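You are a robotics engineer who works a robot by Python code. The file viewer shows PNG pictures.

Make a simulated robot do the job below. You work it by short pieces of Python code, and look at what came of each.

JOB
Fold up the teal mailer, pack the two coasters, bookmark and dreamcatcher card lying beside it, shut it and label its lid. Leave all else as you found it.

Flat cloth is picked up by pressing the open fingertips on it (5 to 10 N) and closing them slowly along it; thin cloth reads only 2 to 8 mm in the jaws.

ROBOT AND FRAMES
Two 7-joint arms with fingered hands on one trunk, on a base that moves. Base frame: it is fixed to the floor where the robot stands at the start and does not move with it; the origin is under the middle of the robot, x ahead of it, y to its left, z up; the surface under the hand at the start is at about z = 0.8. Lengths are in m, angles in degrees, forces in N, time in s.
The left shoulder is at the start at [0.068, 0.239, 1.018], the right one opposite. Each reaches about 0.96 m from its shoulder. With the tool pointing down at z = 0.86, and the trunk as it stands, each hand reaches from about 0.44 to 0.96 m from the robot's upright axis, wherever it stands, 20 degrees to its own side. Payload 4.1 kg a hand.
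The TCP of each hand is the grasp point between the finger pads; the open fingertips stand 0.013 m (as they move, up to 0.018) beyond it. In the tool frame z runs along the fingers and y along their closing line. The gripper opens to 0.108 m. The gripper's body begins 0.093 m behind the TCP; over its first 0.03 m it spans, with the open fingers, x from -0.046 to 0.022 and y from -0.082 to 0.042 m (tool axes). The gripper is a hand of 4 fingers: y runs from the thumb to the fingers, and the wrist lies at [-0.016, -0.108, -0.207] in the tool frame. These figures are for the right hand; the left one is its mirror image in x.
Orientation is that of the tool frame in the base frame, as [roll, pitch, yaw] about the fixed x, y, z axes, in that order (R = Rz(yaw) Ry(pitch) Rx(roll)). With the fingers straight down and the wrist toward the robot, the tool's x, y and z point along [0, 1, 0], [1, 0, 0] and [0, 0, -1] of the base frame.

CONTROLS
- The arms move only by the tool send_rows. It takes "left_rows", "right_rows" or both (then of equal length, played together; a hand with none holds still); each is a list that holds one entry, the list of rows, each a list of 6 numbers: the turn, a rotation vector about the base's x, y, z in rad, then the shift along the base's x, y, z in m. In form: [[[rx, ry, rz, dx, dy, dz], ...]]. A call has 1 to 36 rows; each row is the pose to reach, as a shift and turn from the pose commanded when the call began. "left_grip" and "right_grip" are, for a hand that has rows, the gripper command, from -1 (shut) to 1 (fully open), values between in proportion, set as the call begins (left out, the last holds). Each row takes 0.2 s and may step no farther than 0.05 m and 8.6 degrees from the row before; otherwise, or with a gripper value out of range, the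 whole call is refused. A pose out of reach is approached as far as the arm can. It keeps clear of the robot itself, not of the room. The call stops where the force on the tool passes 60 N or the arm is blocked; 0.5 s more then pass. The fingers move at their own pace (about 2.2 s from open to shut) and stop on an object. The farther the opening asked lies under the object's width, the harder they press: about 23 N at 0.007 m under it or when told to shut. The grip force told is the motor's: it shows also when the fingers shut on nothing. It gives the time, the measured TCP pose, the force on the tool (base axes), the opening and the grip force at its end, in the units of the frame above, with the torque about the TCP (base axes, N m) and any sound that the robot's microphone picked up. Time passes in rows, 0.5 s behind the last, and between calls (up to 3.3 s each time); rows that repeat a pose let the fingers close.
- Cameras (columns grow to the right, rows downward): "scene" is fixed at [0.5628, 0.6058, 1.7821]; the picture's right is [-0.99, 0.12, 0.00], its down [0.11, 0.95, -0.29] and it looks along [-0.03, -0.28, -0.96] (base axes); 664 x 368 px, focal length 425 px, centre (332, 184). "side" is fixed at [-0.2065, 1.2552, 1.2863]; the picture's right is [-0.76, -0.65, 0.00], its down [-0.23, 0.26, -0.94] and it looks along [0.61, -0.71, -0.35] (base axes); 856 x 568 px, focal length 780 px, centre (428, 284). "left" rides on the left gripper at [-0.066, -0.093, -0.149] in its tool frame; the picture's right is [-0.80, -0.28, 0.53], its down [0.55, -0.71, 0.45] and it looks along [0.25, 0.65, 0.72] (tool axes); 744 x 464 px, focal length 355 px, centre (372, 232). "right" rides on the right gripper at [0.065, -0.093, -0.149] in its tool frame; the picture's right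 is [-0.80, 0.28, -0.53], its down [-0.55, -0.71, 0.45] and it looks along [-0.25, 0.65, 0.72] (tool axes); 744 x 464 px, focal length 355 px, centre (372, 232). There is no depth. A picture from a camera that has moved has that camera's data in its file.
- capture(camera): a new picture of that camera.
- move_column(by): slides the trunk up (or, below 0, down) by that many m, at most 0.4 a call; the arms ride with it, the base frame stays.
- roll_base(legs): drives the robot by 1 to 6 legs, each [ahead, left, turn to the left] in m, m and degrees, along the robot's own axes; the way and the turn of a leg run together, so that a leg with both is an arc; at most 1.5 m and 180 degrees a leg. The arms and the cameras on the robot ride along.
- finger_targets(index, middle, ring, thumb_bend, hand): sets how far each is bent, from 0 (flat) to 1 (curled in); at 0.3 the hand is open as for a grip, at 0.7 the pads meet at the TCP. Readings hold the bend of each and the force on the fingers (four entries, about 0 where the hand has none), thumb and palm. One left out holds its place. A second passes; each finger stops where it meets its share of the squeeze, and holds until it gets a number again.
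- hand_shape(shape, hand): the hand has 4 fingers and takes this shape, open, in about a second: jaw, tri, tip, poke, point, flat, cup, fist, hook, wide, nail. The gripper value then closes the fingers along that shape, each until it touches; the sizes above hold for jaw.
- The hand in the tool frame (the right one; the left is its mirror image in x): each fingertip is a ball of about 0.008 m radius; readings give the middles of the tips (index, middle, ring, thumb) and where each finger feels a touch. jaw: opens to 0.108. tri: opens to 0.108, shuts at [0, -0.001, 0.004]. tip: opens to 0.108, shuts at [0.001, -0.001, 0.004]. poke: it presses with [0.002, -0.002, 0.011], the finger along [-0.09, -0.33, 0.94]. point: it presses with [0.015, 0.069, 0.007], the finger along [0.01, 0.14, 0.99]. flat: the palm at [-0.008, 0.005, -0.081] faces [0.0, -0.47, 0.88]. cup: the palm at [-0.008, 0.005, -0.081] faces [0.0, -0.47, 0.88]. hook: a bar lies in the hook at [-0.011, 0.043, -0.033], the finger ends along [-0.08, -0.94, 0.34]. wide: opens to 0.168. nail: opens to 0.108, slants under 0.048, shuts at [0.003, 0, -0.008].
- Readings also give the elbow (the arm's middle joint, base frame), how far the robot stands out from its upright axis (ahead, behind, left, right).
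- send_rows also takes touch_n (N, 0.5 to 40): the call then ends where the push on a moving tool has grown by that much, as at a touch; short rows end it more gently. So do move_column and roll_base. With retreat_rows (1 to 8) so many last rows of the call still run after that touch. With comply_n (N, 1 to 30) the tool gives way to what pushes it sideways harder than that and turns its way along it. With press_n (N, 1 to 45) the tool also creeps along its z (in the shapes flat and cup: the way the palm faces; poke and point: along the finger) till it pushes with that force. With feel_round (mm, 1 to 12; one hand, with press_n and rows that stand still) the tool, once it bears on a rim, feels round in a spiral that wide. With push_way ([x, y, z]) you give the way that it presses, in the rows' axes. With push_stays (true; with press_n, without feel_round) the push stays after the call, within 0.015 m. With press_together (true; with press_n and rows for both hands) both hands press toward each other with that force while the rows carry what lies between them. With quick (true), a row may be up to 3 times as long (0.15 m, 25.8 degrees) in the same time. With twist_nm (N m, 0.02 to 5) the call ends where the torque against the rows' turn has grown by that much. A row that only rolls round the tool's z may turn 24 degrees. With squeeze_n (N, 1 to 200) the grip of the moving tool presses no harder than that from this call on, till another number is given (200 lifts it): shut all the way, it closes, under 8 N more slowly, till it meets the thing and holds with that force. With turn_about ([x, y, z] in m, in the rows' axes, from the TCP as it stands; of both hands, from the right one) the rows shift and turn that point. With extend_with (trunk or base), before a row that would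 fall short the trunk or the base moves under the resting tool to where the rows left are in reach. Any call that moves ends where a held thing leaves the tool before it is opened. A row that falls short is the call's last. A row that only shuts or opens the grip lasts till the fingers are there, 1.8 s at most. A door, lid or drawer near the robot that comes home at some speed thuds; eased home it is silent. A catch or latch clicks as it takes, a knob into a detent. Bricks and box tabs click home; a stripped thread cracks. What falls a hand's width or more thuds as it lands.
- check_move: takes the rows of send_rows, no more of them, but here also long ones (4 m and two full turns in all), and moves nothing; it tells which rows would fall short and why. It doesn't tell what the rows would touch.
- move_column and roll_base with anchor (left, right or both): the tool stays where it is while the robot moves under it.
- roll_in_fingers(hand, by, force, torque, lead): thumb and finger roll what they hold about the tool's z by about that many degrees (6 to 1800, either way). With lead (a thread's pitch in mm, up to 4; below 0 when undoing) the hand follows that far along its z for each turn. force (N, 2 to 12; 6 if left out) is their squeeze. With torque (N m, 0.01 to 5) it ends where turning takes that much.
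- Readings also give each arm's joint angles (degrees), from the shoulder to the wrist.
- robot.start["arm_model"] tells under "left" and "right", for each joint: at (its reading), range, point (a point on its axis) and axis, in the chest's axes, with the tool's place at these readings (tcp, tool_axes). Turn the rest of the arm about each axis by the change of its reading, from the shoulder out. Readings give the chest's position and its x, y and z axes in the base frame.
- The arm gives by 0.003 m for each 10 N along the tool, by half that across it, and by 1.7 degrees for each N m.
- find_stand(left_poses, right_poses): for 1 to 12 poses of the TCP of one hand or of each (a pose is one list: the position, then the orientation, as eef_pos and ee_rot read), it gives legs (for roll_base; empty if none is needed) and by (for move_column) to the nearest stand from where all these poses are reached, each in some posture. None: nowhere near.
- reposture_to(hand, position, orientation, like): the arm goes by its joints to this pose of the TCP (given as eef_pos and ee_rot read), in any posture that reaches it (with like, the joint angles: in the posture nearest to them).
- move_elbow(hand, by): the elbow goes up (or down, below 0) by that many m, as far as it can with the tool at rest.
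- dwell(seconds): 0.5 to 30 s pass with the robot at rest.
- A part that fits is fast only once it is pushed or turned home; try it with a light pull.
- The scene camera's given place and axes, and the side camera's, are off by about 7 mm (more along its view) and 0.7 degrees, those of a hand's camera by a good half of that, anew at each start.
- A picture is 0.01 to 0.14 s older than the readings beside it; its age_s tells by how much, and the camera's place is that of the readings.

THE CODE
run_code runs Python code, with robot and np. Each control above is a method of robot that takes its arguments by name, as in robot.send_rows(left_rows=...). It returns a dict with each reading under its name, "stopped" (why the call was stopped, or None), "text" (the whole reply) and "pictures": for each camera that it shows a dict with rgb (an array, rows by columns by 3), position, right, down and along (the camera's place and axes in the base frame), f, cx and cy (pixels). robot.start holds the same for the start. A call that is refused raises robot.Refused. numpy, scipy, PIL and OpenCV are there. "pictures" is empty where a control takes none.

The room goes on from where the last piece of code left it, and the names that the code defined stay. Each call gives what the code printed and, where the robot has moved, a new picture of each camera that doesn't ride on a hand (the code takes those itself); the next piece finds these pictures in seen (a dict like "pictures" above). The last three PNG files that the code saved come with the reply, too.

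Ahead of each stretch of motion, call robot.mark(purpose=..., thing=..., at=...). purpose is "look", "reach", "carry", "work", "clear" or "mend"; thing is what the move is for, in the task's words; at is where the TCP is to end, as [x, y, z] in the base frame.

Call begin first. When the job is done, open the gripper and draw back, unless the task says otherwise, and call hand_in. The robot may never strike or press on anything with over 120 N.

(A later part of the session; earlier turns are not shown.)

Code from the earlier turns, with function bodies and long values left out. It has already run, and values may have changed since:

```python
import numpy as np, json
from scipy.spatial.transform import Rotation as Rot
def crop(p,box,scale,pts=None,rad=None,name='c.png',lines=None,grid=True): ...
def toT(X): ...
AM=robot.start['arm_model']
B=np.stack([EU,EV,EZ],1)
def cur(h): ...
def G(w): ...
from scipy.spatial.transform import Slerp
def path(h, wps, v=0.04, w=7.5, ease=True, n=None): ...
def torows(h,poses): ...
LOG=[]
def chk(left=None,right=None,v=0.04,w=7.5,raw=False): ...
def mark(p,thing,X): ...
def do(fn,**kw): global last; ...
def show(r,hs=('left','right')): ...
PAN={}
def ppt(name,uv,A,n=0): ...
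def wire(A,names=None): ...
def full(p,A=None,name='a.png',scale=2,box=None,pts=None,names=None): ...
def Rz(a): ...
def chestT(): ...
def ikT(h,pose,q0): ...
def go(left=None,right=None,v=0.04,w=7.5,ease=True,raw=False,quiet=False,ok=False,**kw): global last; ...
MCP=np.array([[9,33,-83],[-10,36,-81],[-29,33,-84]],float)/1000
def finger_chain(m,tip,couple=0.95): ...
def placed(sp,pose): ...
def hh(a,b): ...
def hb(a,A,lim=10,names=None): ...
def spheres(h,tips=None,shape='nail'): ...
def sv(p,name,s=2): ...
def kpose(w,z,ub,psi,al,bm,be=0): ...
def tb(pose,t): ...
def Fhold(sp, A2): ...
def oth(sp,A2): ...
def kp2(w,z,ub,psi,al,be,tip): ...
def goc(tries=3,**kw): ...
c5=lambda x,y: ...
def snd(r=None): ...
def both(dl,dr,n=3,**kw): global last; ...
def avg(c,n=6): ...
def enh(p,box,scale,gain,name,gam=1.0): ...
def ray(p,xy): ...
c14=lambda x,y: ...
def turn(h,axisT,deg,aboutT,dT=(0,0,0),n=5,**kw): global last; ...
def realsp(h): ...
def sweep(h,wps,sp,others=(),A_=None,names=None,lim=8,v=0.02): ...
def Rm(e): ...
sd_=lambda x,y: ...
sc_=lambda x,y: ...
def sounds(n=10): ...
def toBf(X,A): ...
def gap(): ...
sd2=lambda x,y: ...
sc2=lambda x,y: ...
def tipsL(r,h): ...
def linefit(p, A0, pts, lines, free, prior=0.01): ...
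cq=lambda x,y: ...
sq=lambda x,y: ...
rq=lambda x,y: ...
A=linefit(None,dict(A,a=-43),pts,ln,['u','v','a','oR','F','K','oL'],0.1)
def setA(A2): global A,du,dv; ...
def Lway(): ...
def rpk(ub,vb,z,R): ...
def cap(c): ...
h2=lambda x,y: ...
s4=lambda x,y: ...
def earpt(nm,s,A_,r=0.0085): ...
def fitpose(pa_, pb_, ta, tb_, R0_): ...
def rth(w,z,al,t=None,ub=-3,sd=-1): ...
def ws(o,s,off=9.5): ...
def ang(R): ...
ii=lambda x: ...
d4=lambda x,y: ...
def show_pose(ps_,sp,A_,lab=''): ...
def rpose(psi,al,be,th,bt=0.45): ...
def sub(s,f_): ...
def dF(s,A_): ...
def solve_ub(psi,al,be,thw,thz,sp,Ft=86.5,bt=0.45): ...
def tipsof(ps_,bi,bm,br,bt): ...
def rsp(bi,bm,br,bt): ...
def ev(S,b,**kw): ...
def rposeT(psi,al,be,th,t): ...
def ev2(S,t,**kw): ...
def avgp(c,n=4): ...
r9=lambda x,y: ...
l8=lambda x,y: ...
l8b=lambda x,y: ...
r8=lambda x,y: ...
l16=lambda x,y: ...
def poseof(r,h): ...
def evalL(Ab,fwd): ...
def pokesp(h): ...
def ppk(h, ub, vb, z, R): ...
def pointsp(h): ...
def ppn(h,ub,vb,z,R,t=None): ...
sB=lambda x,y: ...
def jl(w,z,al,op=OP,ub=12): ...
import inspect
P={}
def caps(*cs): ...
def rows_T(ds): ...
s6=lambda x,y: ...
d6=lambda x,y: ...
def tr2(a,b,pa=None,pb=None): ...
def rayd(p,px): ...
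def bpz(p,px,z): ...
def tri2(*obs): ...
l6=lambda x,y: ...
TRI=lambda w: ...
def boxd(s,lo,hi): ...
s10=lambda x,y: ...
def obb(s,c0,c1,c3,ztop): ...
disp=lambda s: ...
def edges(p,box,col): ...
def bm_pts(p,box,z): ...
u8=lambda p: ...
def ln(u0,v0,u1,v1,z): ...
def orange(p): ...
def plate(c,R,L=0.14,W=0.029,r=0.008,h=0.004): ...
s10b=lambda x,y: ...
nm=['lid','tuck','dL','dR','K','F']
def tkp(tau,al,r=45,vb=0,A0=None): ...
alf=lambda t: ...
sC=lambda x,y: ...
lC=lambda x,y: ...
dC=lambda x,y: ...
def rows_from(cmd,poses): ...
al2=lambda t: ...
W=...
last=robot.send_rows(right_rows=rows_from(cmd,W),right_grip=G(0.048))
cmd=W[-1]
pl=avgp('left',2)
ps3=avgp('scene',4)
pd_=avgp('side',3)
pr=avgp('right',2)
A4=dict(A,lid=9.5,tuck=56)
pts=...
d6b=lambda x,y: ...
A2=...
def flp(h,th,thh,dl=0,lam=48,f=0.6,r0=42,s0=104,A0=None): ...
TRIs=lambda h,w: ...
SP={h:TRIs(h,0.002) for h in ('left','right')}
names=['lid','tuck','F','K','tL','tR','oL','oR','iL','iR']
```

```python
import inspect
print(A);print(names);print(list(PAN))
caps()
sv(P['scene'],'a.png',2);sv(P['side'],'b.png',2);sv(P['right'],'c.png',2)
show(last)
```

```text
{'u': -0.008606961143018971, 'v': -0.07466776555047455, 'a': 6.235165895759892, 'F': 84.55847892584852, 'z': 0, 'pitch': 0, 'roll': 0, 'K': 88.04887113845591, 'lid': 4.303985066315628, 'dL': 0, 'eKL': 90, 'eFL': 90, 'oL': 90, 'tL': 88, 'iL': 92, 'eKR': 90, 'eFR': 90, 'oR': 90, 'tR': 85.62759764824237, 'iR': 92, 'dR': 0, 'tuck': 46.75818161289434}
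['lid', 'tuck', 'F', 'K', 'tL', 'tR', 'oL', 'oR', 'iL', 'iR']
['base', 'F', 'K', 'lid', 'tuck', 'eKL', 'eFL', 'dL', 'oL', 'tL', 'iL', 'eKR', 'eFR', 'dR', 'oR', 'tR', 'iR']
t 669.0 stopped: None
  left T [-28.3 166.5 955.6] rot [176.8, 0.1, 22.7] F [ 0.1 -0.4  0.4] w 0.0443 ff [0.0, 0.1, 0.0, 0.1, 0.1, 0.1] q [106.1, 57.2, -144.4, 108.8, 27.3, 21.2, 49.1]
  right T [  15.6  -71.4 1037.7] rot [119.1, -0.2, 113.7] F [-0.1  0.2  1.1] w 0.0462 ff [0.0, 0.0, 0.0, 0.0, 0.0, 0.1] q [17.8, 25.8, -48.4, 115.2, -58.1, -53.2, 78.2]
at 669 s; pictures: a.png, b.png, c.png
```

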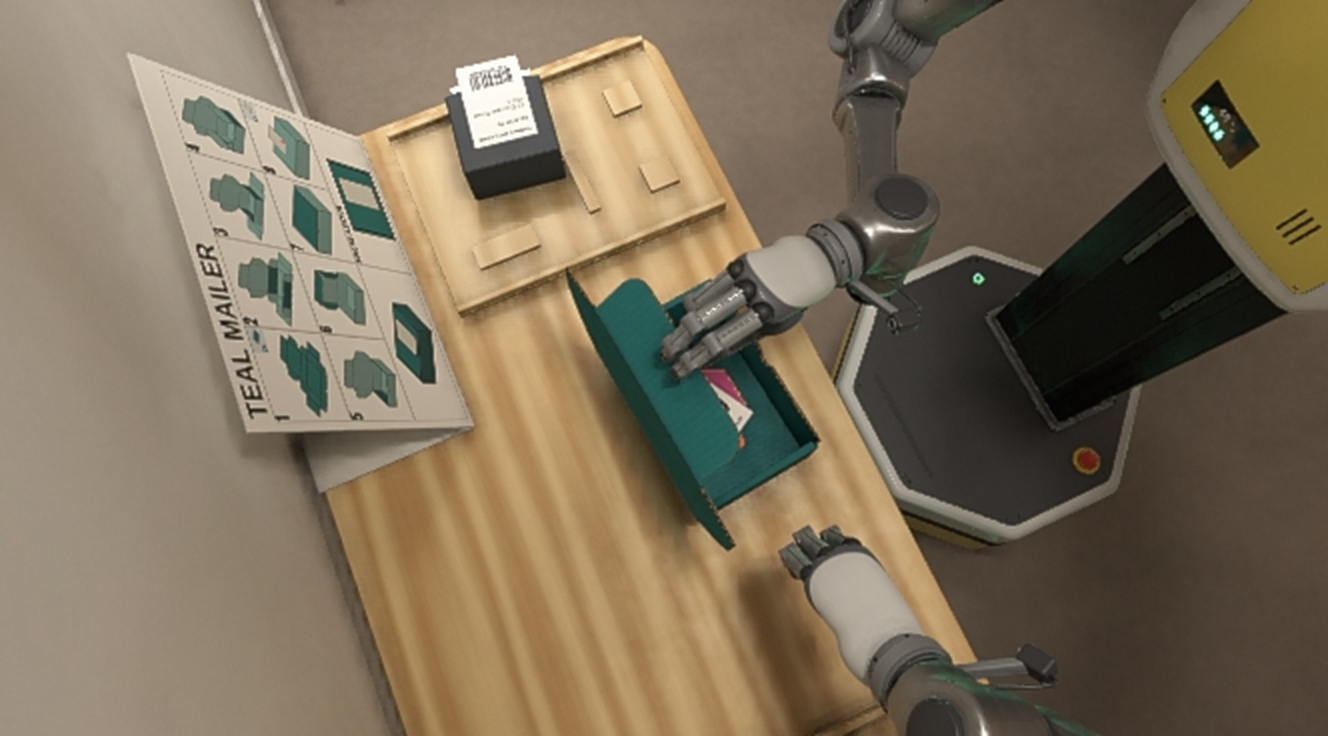

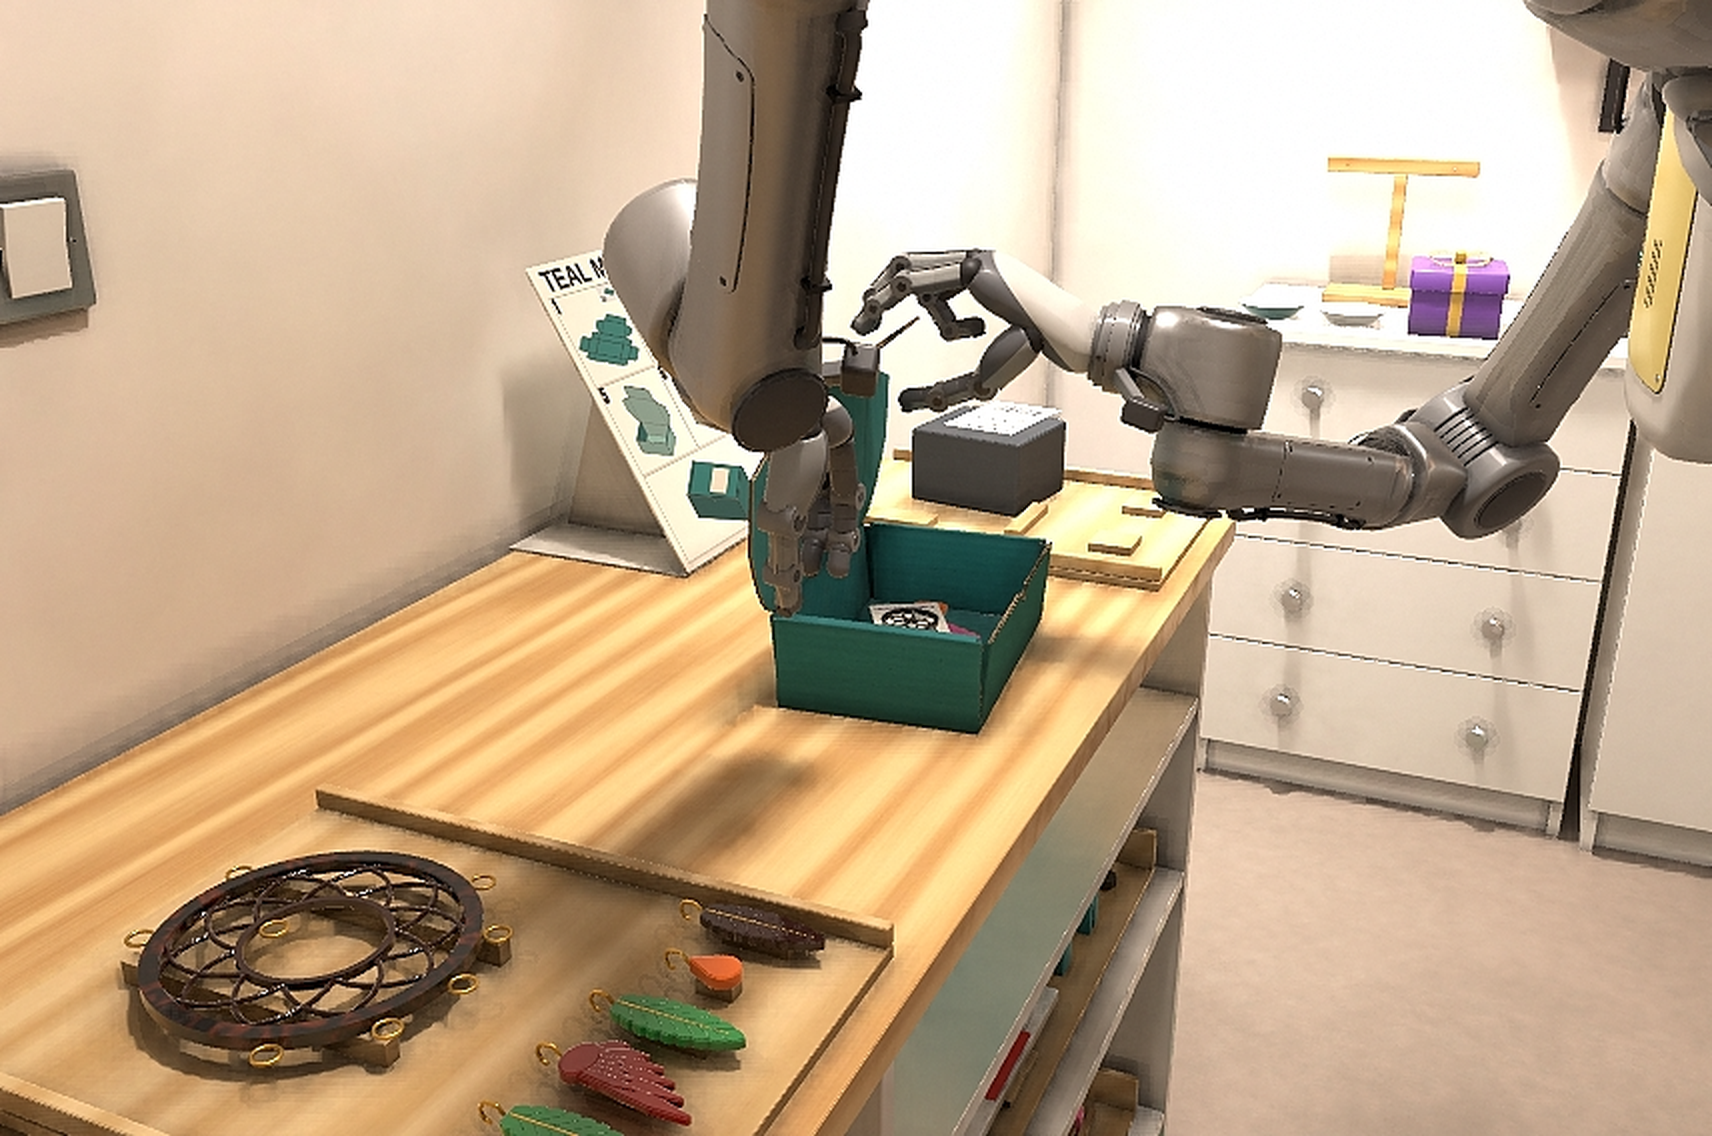

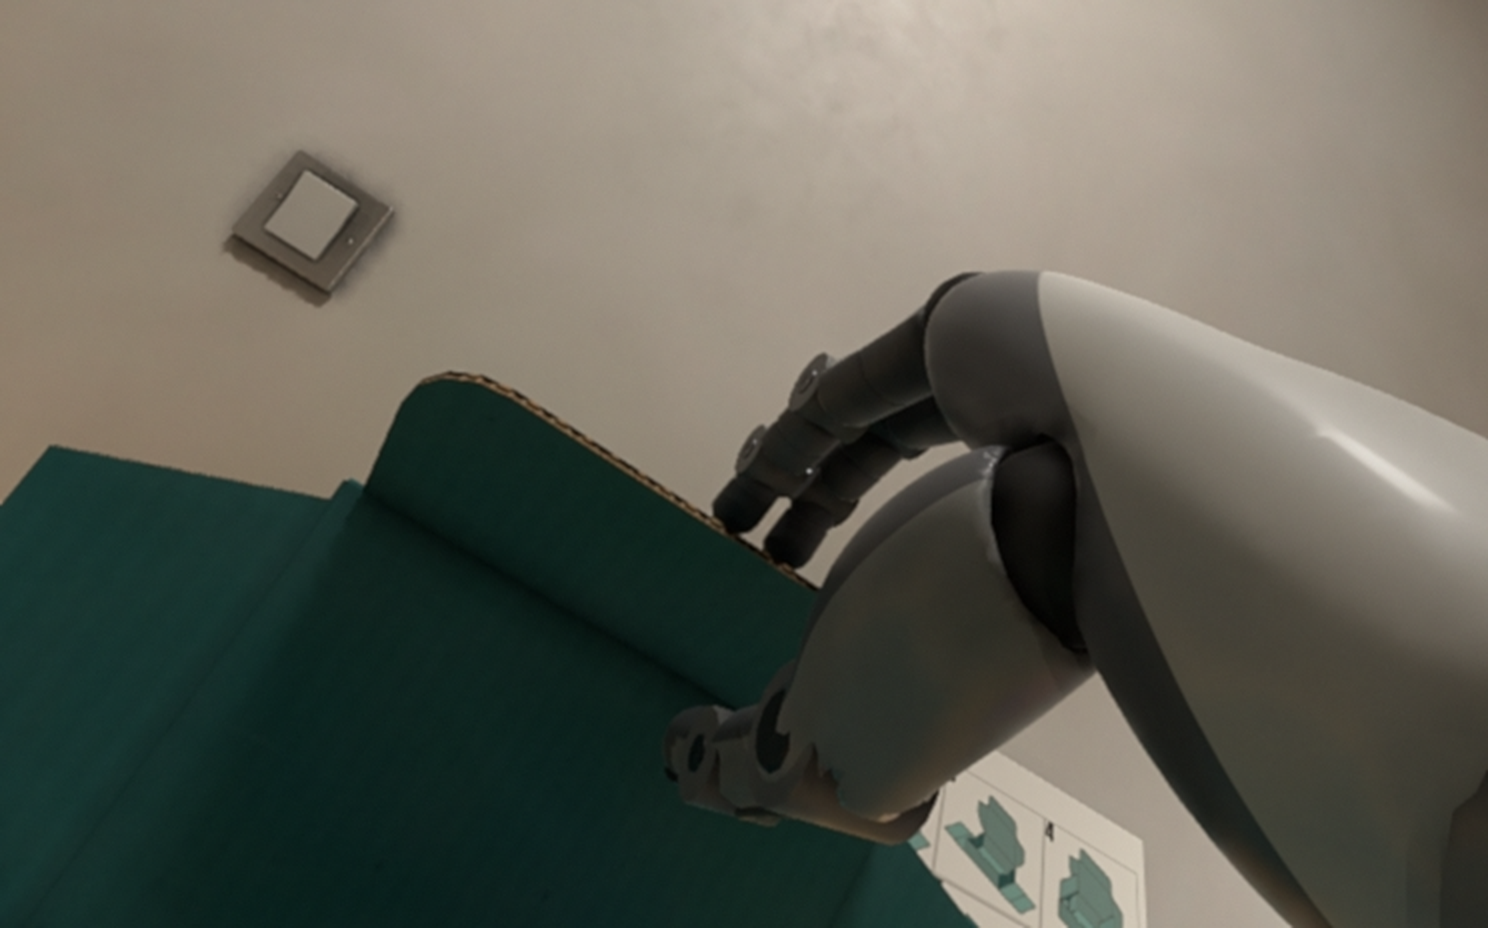

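```python
def back(pose,d): return (pose[0]-pose[1][:,2]*d,pose[1])
gl,_=flp('left',0,10);gr,_=flp('right',0,10)
print(gl[0],ang(gl[1]),gr[0],ang(gr[1]))
pr,Rr=cur('right');pl,Rl=cur('left')
sl=Slerp([0,1],Rot.from_matrix([Rr,gr[1]]))
WR=[(pr-Rr[:,2]*0.045+[0,-0.005,0.002],Rr),(np.array([-0.02,-0.20,1.06]),sl(0.5).as_matrix()),back(gr,0.055),gr]
sl2=Slerp([0,1],Rot.from_matrix([Rl,gl[1]]))
WL=[back(gl,0.055),gl]
print(back(gr,0.055)[0],back(gl,0.055)[0])
sweep('right',WR,TRIs('right',0.046),lim=15)
print()
sweep('left',WL,TRIs('left',0.046),lim=15)
chk(left=WL,right=WR)
```

```text
[0.04668057 0.0790527  0.97597362] (16, 0, -42) [ 0.0785697  -0.21282319  0.97597362] (-4, 0, 42)
[ 0.07615322 -0.24954595  1.01684658] [0.0363914  0.11438729 1.01684658]
[-6, -74, 1051] [] {'tuck': (13, 'm3')}
[-21, -79, 1060] [] {}
[-23, -85, 1062] [] {}
[-23, -98, 1062] [] {}
[-23, -115, 1061] [] {}
[-23, -135, 1061] [] {}
[-22, -155, 1061] [] {}
[-21, -174, 1061] [] {}
[-21, -191, 1060] [] {}
[-20, -202, 1060] [] {}
[-12, -212, 1058] [] {}
[1, -221, 1054] [] {}
[19, -230, 1049] [] {}
[38, -238, 1042] [] {}
[56, -244, 1035] [] {}
[69, -248, 1027] [] {}
[76, -250, 1018] [] {}
[77, -245, 1007] [] {}
[78, -231, 992] [] {}
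[79, -213, 976] [] {}

[-26, 166, 964] [] {}
[-23, 166, 971] [] {}
[-21, 165, 978] [] {}
[-18, 165, 984] [] {}
[-15, 164, 989] [] {}
[-12, 162, 994] [] {}
[-9, 161, 998] [] {}
[-7, 159, 1002] [] {}
[-4, 157, 1005] [] {}
[0, 155, 1008] [] {}
[3, 153, 1010] [] {}
[6, 150, 1012] [] {}
[9, 147, 1013] [] {}
[12, 144, 1014] [] {}
[15, 141, 1015] [] {}
[19, 137, 1016] [] {}
[22, 133, 1016] [] {}
[25, 129, 1017] [] {}
[29, 125, 1017] [] {}
[32, 120, 1017] [] {}
[36, 116, 1017] [] {}
[39, 108, 1012] [] {}
[43, 94, 995] [] {}
[47, 79, 976] [] {}
rows [17, 17]
every row is in reach
left fingertips at the last pose, as now bent (base frame): [[0.516, 0.548, 0.979], [0.508, 0.559, 0.967], [0.5, 0.572, 0.958], [0.461, 0.522, 0.973]]
right fingertips at the last pose, as now bent (base frame): [[0.631, 0.287, 0.979], [0.633, 0.273, 0.967], [0.609, 0.211, 1.003], [0.571, 0.263, 0.972]]
at 669 s; pictures: scene, side
```

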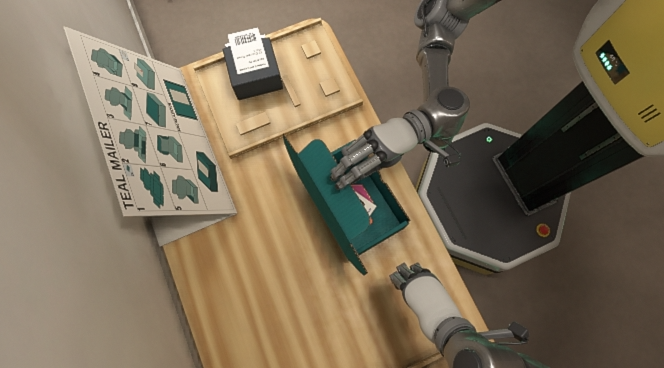

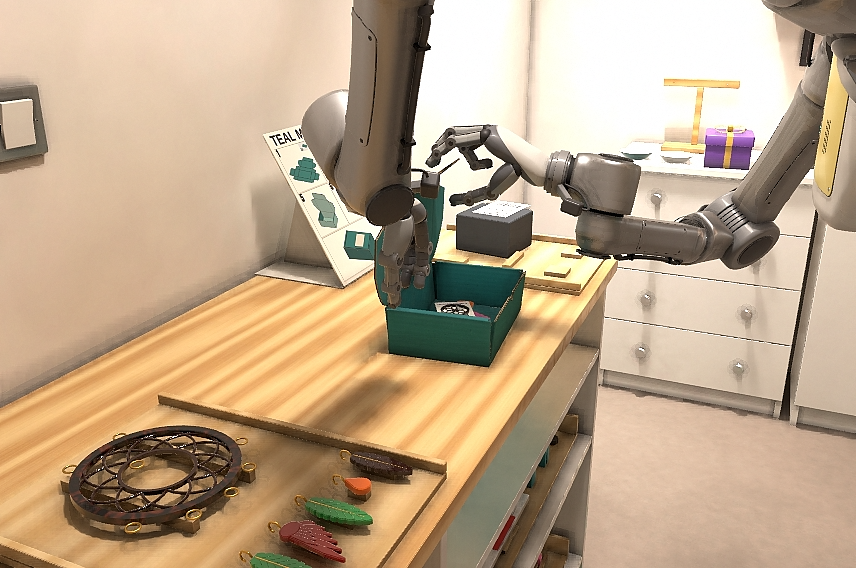

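```python
seq=[(0,10,0),(30,40,0),(55,58,0),(80,60,0),(99,60,0),(99,60,25),(99,60,48)]
def chkraw(L,R_):
    a={}
    if L: a['left_rows']=torows('left',L)
    if R_: a['right_rows']=torows('right',R_)
    print(robot.check_move(**a)['text'])
L=[back(gl,0.055)]+[flp('left',*s)[0] for s in seq];R_=[WR[1]]+[flp('right',*s)[0] for s in seq]
chkraw(L,R_)
for h in ('left','right'):
    q=np.array(last[h+'_joint angles'])
    W=path(h,WL if h=='left' else WR)
    for ps in W: q,e,m,el=ikT(h,ps,q)
    for s in seq:
        ps,A_=flp(h,*s);q,e,m,el=ikT(h,ps,q)
        c,C=chestT()
        sp=placed(TRIs(h,0.002),ps)
        print(h,s,(ps[0]*1000).round(),ang(ps[1]),'q',q.round(),round(e,4),round(m),'elbow',(toT(c+C@el)*1000).round(),'wrist',((ps[0]+ps[1]@np.array([-0.016*(1 if h=='right' else -1),-0.108,-0.207]))*1000).round(),hb(sp,A_,20,names))
print(AM['left']['range'],AM['right']['range'])
```

```text
every row is in reach
left fingertips at the last pose, as now bent (base frame): [[0.418, 0.479, 0.919], [0.411, 0.483, 0.902], [0.401, 0.488, 0.889], [0.409, 0.424, 0.896]]
right fingertips at the last pose, as now bent (base frame): [[0.513, 0.262, 0.92], [0.511, 0.254, 0.902], [0.439, 0.229, 0.902], [0.464, 0.296, 0.894]]
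left (0, 10, 0) [ 47.  79. 976.] (16, 0, -42) q [ 27.  31. -36. 119.  18. -69.  88.] 0.0 25 elbow [-323.  404.  973.] wrist [ -99.  193. 1119.] {}
left (30, 40, 0) [ 25.  71. 975.] (46, 0, -42) q [ 19.   3. -32. 117. -22. -89.  93.] 0.0 26 elbow [-375.  234.  902.] wrist [-158.   97. 1118.] {}
left (55, 58, 0) [ 13.  56. 975.] (64, 0, -42) q [ 18.  -8. -33. 109. -42. -95. 102.] 0.0 15 elbow [-390.  158.  905.] wrist [-169.   24. 1118.] {}
left (80, 60, 0) [  8.  39. 974.] (66, 0, -42) q [ 19. -10. -35. 106. -45. -96. 105.] 0.0 13 elbow [-390.  144.  908.] wrist [-1.730e+02  1.000e+00  1.117e+03] {}
left (99, 60, 0) [  9.  25. 974.] (66, 0, -42) q [ 20. -11. -36. 105. -46. -97. 107.] 0.0 12 elbow [-386.  138.  911.] wrist [-172.  -13. 1117.] {}
left (99, 60, 25) [-30.  21. 945.] (67, 7, -54) q [  6.  -6. -45. 104. -61. -81. 122.] 0.0 17 elbow [-466.  172.  882.] wrist [-242.  -21. 1035.] {}
left (99, 60, 48) [-52.  18. 905.] (69, 14, -64) q [ -0.  -1. -48.  95. -79. -70. 145.] 0.0 22 elbow [-508.  206.  874.] wrist [-279.  -25.  942.] {'tuck': (20, 't1'), 'F': (17, 'r2'), 'tL': (16, 'r2'), 'oL': (15, 'r2'), 'iL': (17, 'm3')}
right (0, 10, 0) [  79. -213.  976.] (-4, 0, 42) q [ 31.  56. -37. 110.  54. -44.  69.] 0.0 34 elbow [-333. -530. 1084.] wrist [ -39. -356. 1119.] {}
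right (30, 40, 0) [  56. -209.  975.] (-34, 0, 42) q [ 19.  35. -26. 121.  12. -73.  94.] 0.0 23 elbow [-371. -439.  963.] wrist [-117. -274. 1118.] {}
right (55, 58, 0) [  41. -198.  975.] (-52, 0, 42) q [ 16.  11. -19. 120. -14. -87.  89.] 0.0 24 elbow [-386. -294.  900.] wrist [-144. -206. 1118.] {}
right (80, 60, 0) [  32. -182.  974.] (-54, 0, 42) q [ 16.   6. -20. 120. -20. -88.  88.] 0.0 24 elbow [-392. -263.  895.] wrist [-153. -184. 1117.] {}
right (99, 60, 0) [  30. -168.  974.] (-54, 0, 42) q [ 16.   5. -22. 120. -21. -88.  89.] 0.0 24 elbow [-392. -255.  895.] wrist [-155. -170. 1117.] {}
right (99, 60, 25) [  -9. -172.  945.] (-55, 7, 54) q [ -0.   8. -27. 121. -35. -63. 102.] 0.0 23 elbow [-500. -279.  874.] wrist [-225. -178. 1035.] {}
right (99, 60, 48) [ -31. -175.  905.] (-57, 14, 64) q [-13.  -0. -19. 110. -59. -28. 120.] 0.0 23 elbow [-585. -227.  876.] wrist [-262. -182.  942.] {'tuck': (20, 't1'), 'F': (17, 'r2'), 'tR': (16, 'r2'), 'oR': (15, 'r2'), 'iR': (17, 'm3')}
[[-66.0, 170.0], [-23.0, 147.0], [-147.0, 147.0], [2.0, 144.0], [-164.0, 164.0], [-115.0, 115.0], [-172.0, 172.0]] [[-66.0, 170.0], [-23.0, 147.0], [-147.0, 147.0], [2.0, 144.0], [-164.0, 164.0], [-115.0, 115.0], [-172.0, 172.0]]
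at 669 s; pictures: scene, side
```

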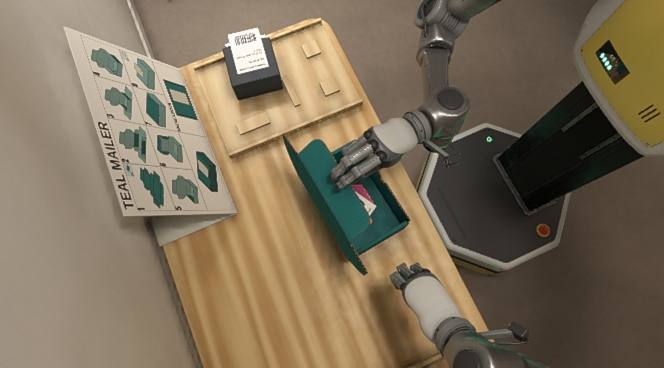

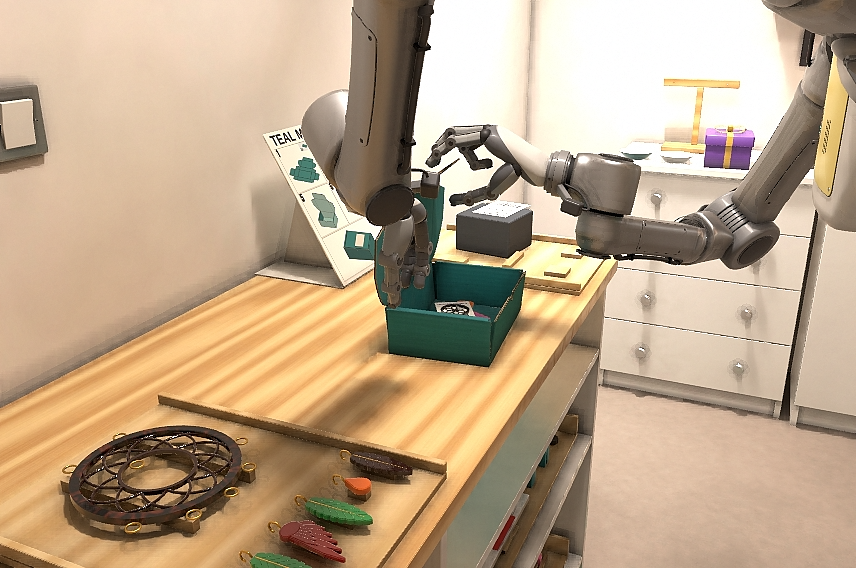

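```python
mark('reach','dust flaps of the teal mailer',gl[0])
do('hand_shape',shape='tri',hand='left')
WR=[(pr-Rr[:,2]*0.04+[0,-0.012,0.002],Rr),(np.array([-0.005,-0.20,1.055]),sl(0.5).as_matrix()),back(gr,0.05),gr]
WL=[back(gl,0.05),gl]
sweep('right',WR,TRIs('right',0.046),lim=15)
```

```text
t 669.9 stopped: None
  left T [-28.4 166.5 955.6] rot [176.8, 0.1, 22.7] F [0. 1. 1.] w 0.1072 ff [0.0, 0.0, 0.0, 0.0, 0.1, 0.0] q [106.0, 57.2, -144.4, 108.8, 27.3, 21.2, 49.1]
  right T [  15.6  -71.3 1037.9] rot [119.0, -0.2, 113.6] F [ 0.5 -0.8  0.1] w 0.0466 ff [0.0, 0.0, 0.0, 0.0, 0.0, 0.1] q [17.8, 25.8, -48.4, 115.1, -58.2, -53.3, 78.3]
[-5, -78, 1051] [] {'tuck': (13, 'm3')}
[-19, -86, 1059] [] {}
[-19, -96, 1059] [] {}
[-18, -111, 1059] [] {}
[-17, -129, 1058] [] {}
[-15, -148, 1058] [] {}
[-12, -167, 1057] [] {}
[-9, -183, 1056] [] {}
[-6, -197, 1055] [] {}
[-1, -206, 1054] [] {}
[9, -215, 1051] [] {}
[23, -224, 1046] [] {}
[39, -232, 1041] [] {}
[54, -239, 1034] [] {}
[67, -243, 1026] [] {}
[75, -246, 1017] [] {}
[77, -244, 1007] [] {}
[78, -231, 993] [] {}
[79, -213, 976] [] {}
at 670 s; pictures: scene, side
```

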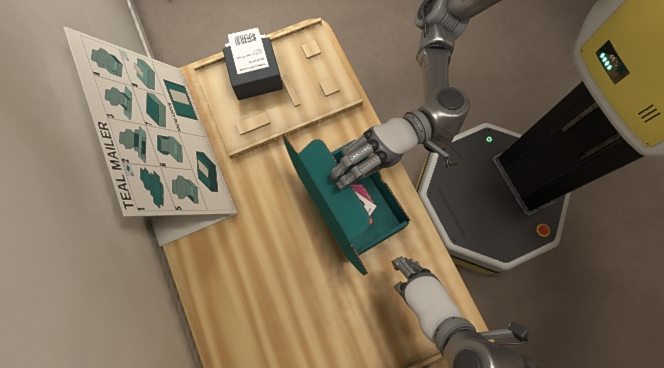

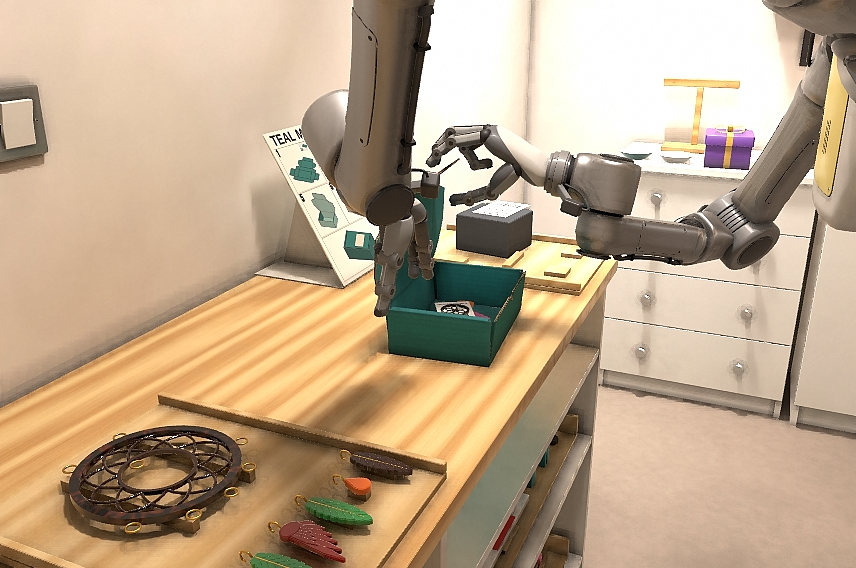

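```python
go(left=WL,right=WR,v=0.03,w=7,left_grip=G(0.04),right_grip=G(0.04))
caps()
full(P['left'],A,'a.png',2,names=['lid','dL','dR','tuck','tL','K'])
full(P['right'],A,'b.png',2,names=['lid','dL','dR','tuck','tR','K'])
crop(P['scene'],(230,90,470,330),4,name='c.png',lines=wire(A,['lid','dL','dR','tuck','tR','tL']))
```

```text
t 674.2 stopped: None
  left T [ 46.6  76.9 975.3] rot [180.0, 42.2, 123.0] F [ 0.4 -0.   1.2] w 0.0406 ff [0.1, 0.1, 0.0, 0.0, 0.1, 0.0] q [47.6, 53.4, -68.4, 119.7, 13.9, -53.6, 124.1]
  right T [  79.  -214.2  976.4] rot [-179.9, -41.7, 103.3] F [-0.5 -0.3  0.4] w 0.0403 ff [0.0, 0.0, 0.0, 0.0, 0.0, 0.0] q [31.4, 56.7, -36.8, 110.7, 54.0, -43.5, 68.6]
at 674 s; pictures: scene, side, a.png, b.png, c.png
```

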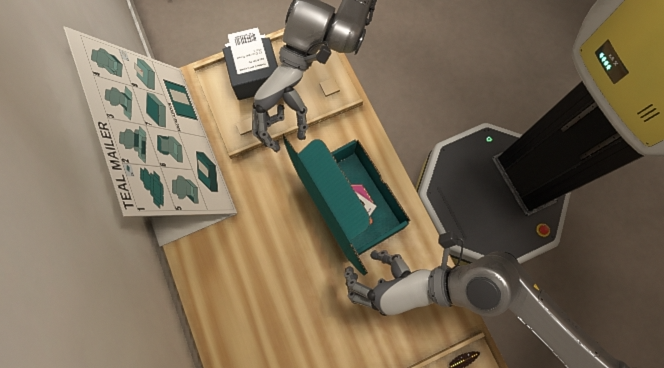

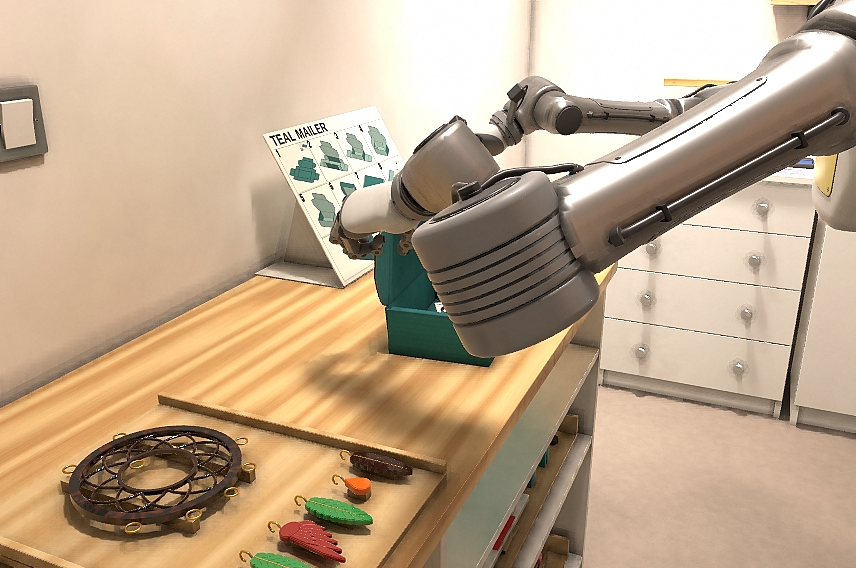

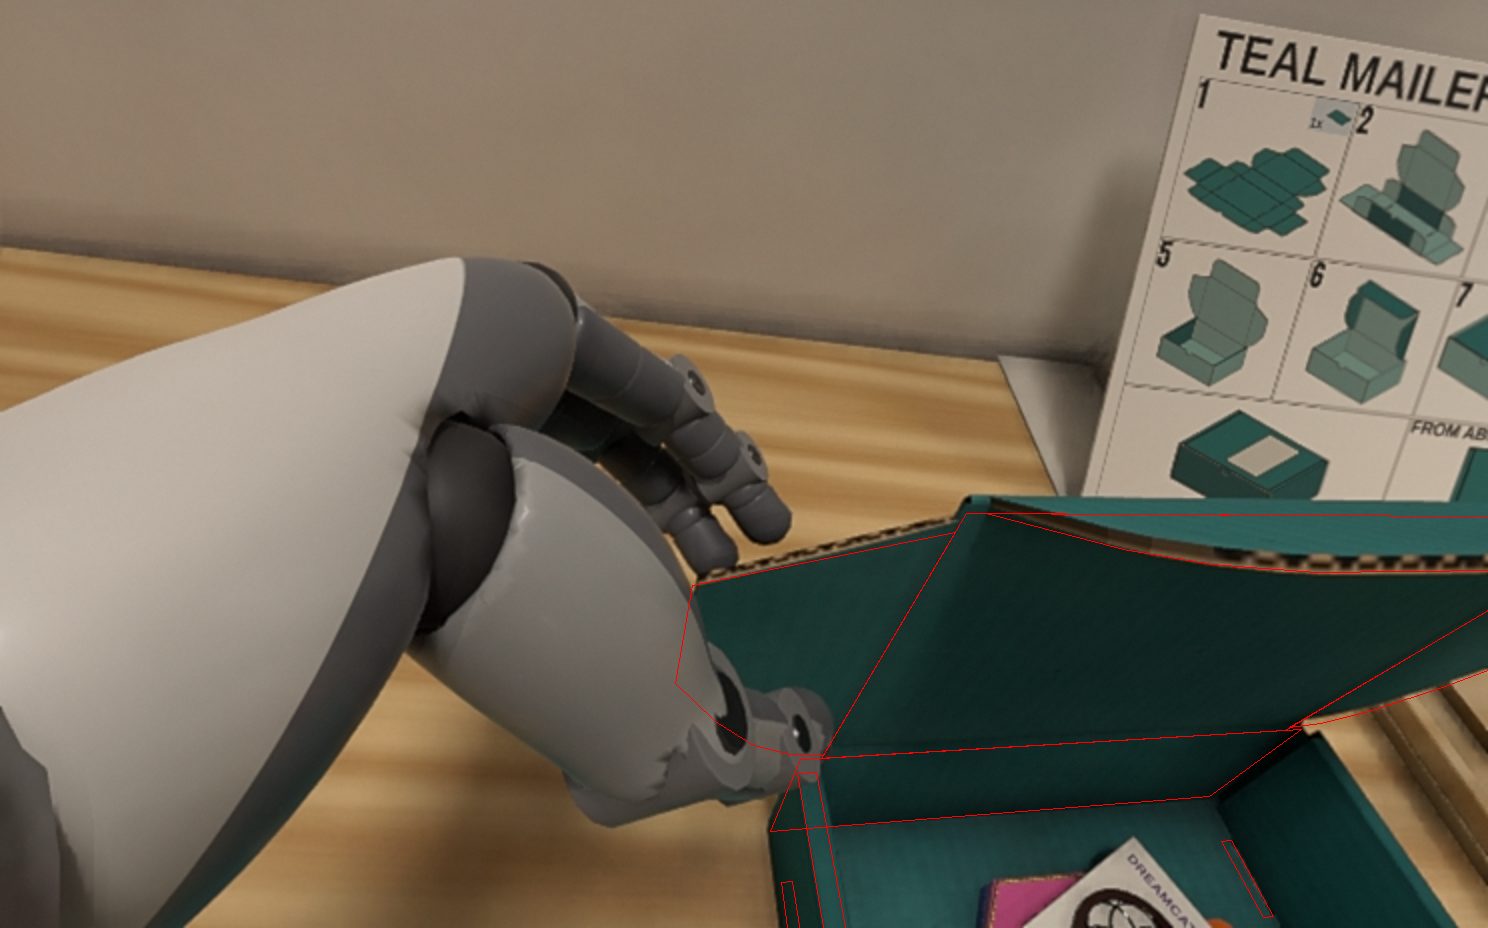

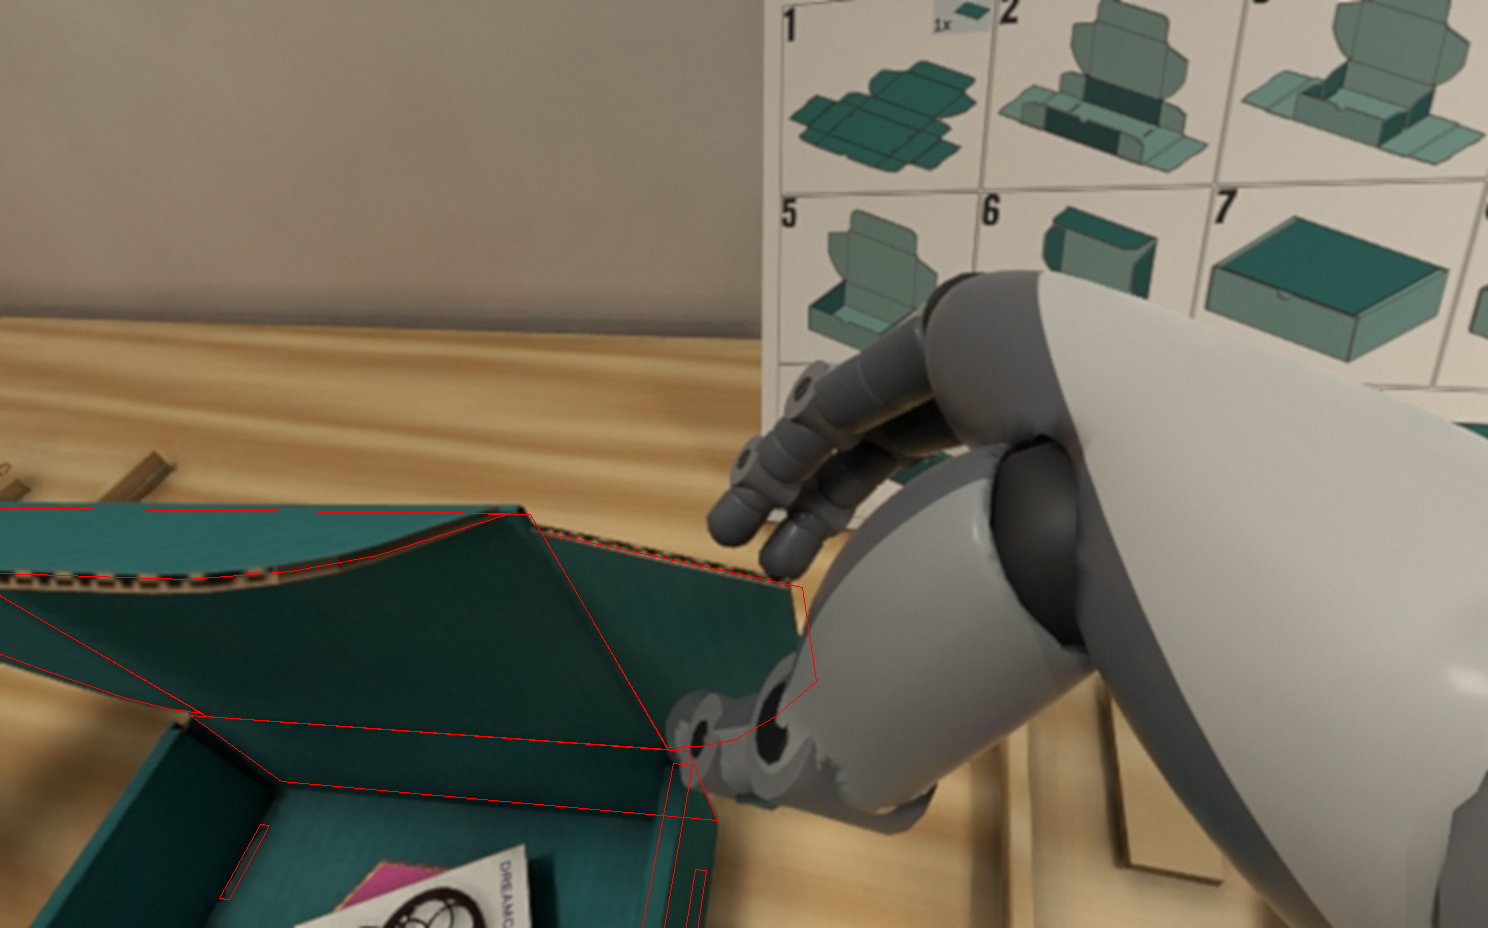

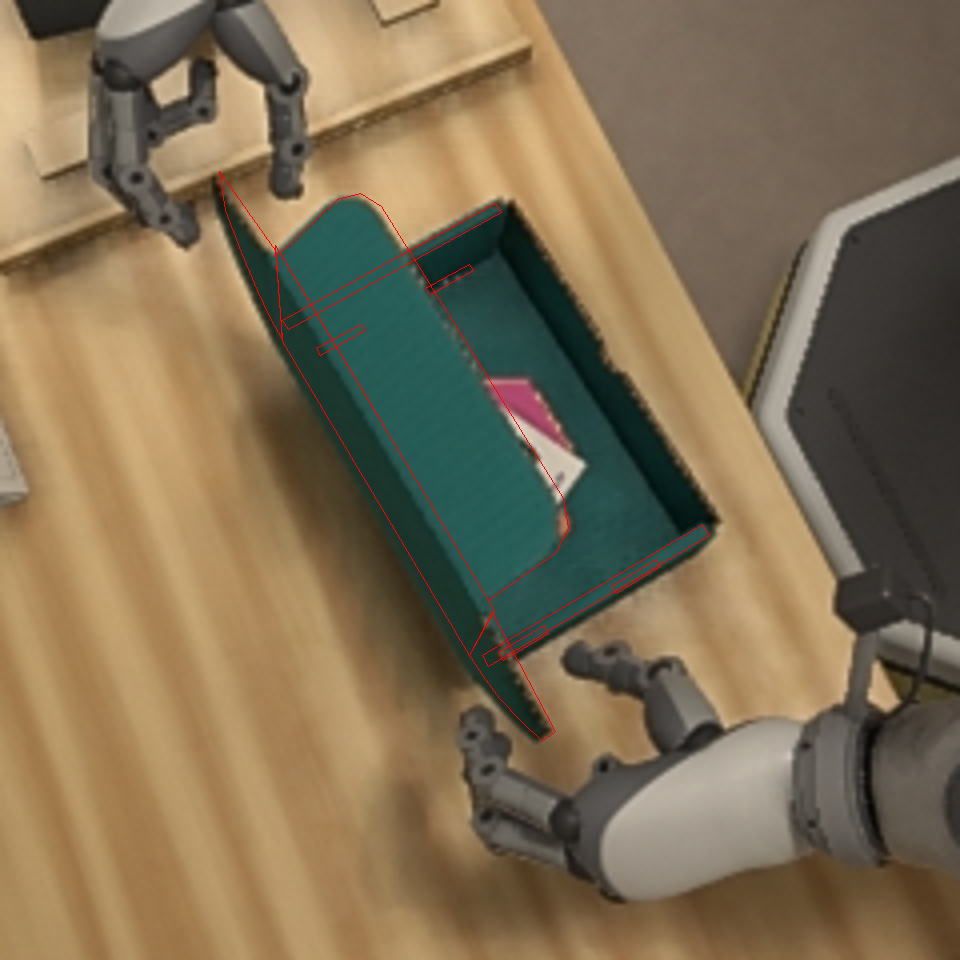

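```python
CM={h:cur(h) for h in ('left','right')}
def go2(poses,**kw):
    # poses: dict hand -> list of poses ; relative to commanded CM
    global last
    a={h+'_rows':rows_from(CM[h],ps) for h,ps in poses.items()}
    last=robot.send_rows(**a,**kw);LOG.append(last);show(last)
    if not last['stopped']:
        for h,ps in poses.items(): CM[h]=ps[-1]
    for h in poses: print('   ',h,'dev',((cur(h)[0]-CM[h][0])*1000).round(1),'torque',(np.array(last.get(h+'_torque',last.get(h+'_contact_torque',[0,0,0])))@B).round(2))
    return last
mark('work','dust flaps of the teal mailer',gl[0])
go2({'left':[gl]*4,'right':[gr]*4},left_grip=-1,right_grip=-1,squeeze_n=200)
print([k for k in last.keys()])
caps()
full(P['left'],A,'a.png',2,names=['lid','dL','dR','tuck','tL','K'])
full(P['right'],A,'b.png',2,names=['lid','dL','dR','tuck','tR','K'])
crop(P['scene'],(230,90,470,330),4,name='c.png',lines=wire(A,['lid','dL','dR','tuck','tR','tL']))
```

```text
t 676.3 stopped: None
  left T [ 47.   79.8 977.9] rot [-179.8, 41.5, 123.1] F [0.1 0.6 0.2] w 0.0 ff [1.2, 0.1, 0.0, 0.0, 1.4, 0.0] q [48.0, 53.7, -68.5, 119.8, 14.7, -53.9, 123.7]
     touch T [[48.5, 70.1, 981.7], None, None, [45.6, 74.8, 976.4]]
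  right T [  77.3 -212.9  975.8] rot [179.9, -42.3, 102.8] F [-0.1 -1.  -0.8] w 0.0007 ff [5.4, 1.2, 0.0, 0.0, 6.1, 0.0] q [30.8, 56.2, -36.5, 111.0, 52.8, -43.5, 69.6]
     touch T [[77.6, -203.1, 978.6], [80.7, -218.5, 966.4], None, [75.7, -208.7, 974.0]]
    left dev [0.3 0.7 1.9] torque [0. 0. 0.]
    right dev [-1.3 -0.1 -0.2] torque [0. 0. 0.]
['stopped', 'text', 'time', 'left_eef_pos', 'left_ee_rot', 'left_contact_force', 'left_mean force', 'left_wrist_torque', 'left_gripper_width', 'left_gripper_force', 'left_shape', 'left_bend', 'left_finger forces', 'left_fingertips', 'left_touch', 'left_joint angles', 'left_elbow', 'right_eef_pos', 'right_ee_rot', 'right_contact_force', 'right_mean force', 'right_wrist_torque', 'right_gripper_width', 'right_gripper_force', 'right_shape', 'right_bend', 'right_finger forces', 'right_fingertips', 'right_touch', 'right_joint angles', 'right_elbow', "left joints allow a turn about the tool's z of", "right joints allow a turn about the tool's z of", 'trunk travel left (down, up)', 'robot x, y, heading', 'stands out', 'chest position', 'chest axes', 'pictures']
at 676 s; pictures: scene, side, a.png, b.png, c.png
```

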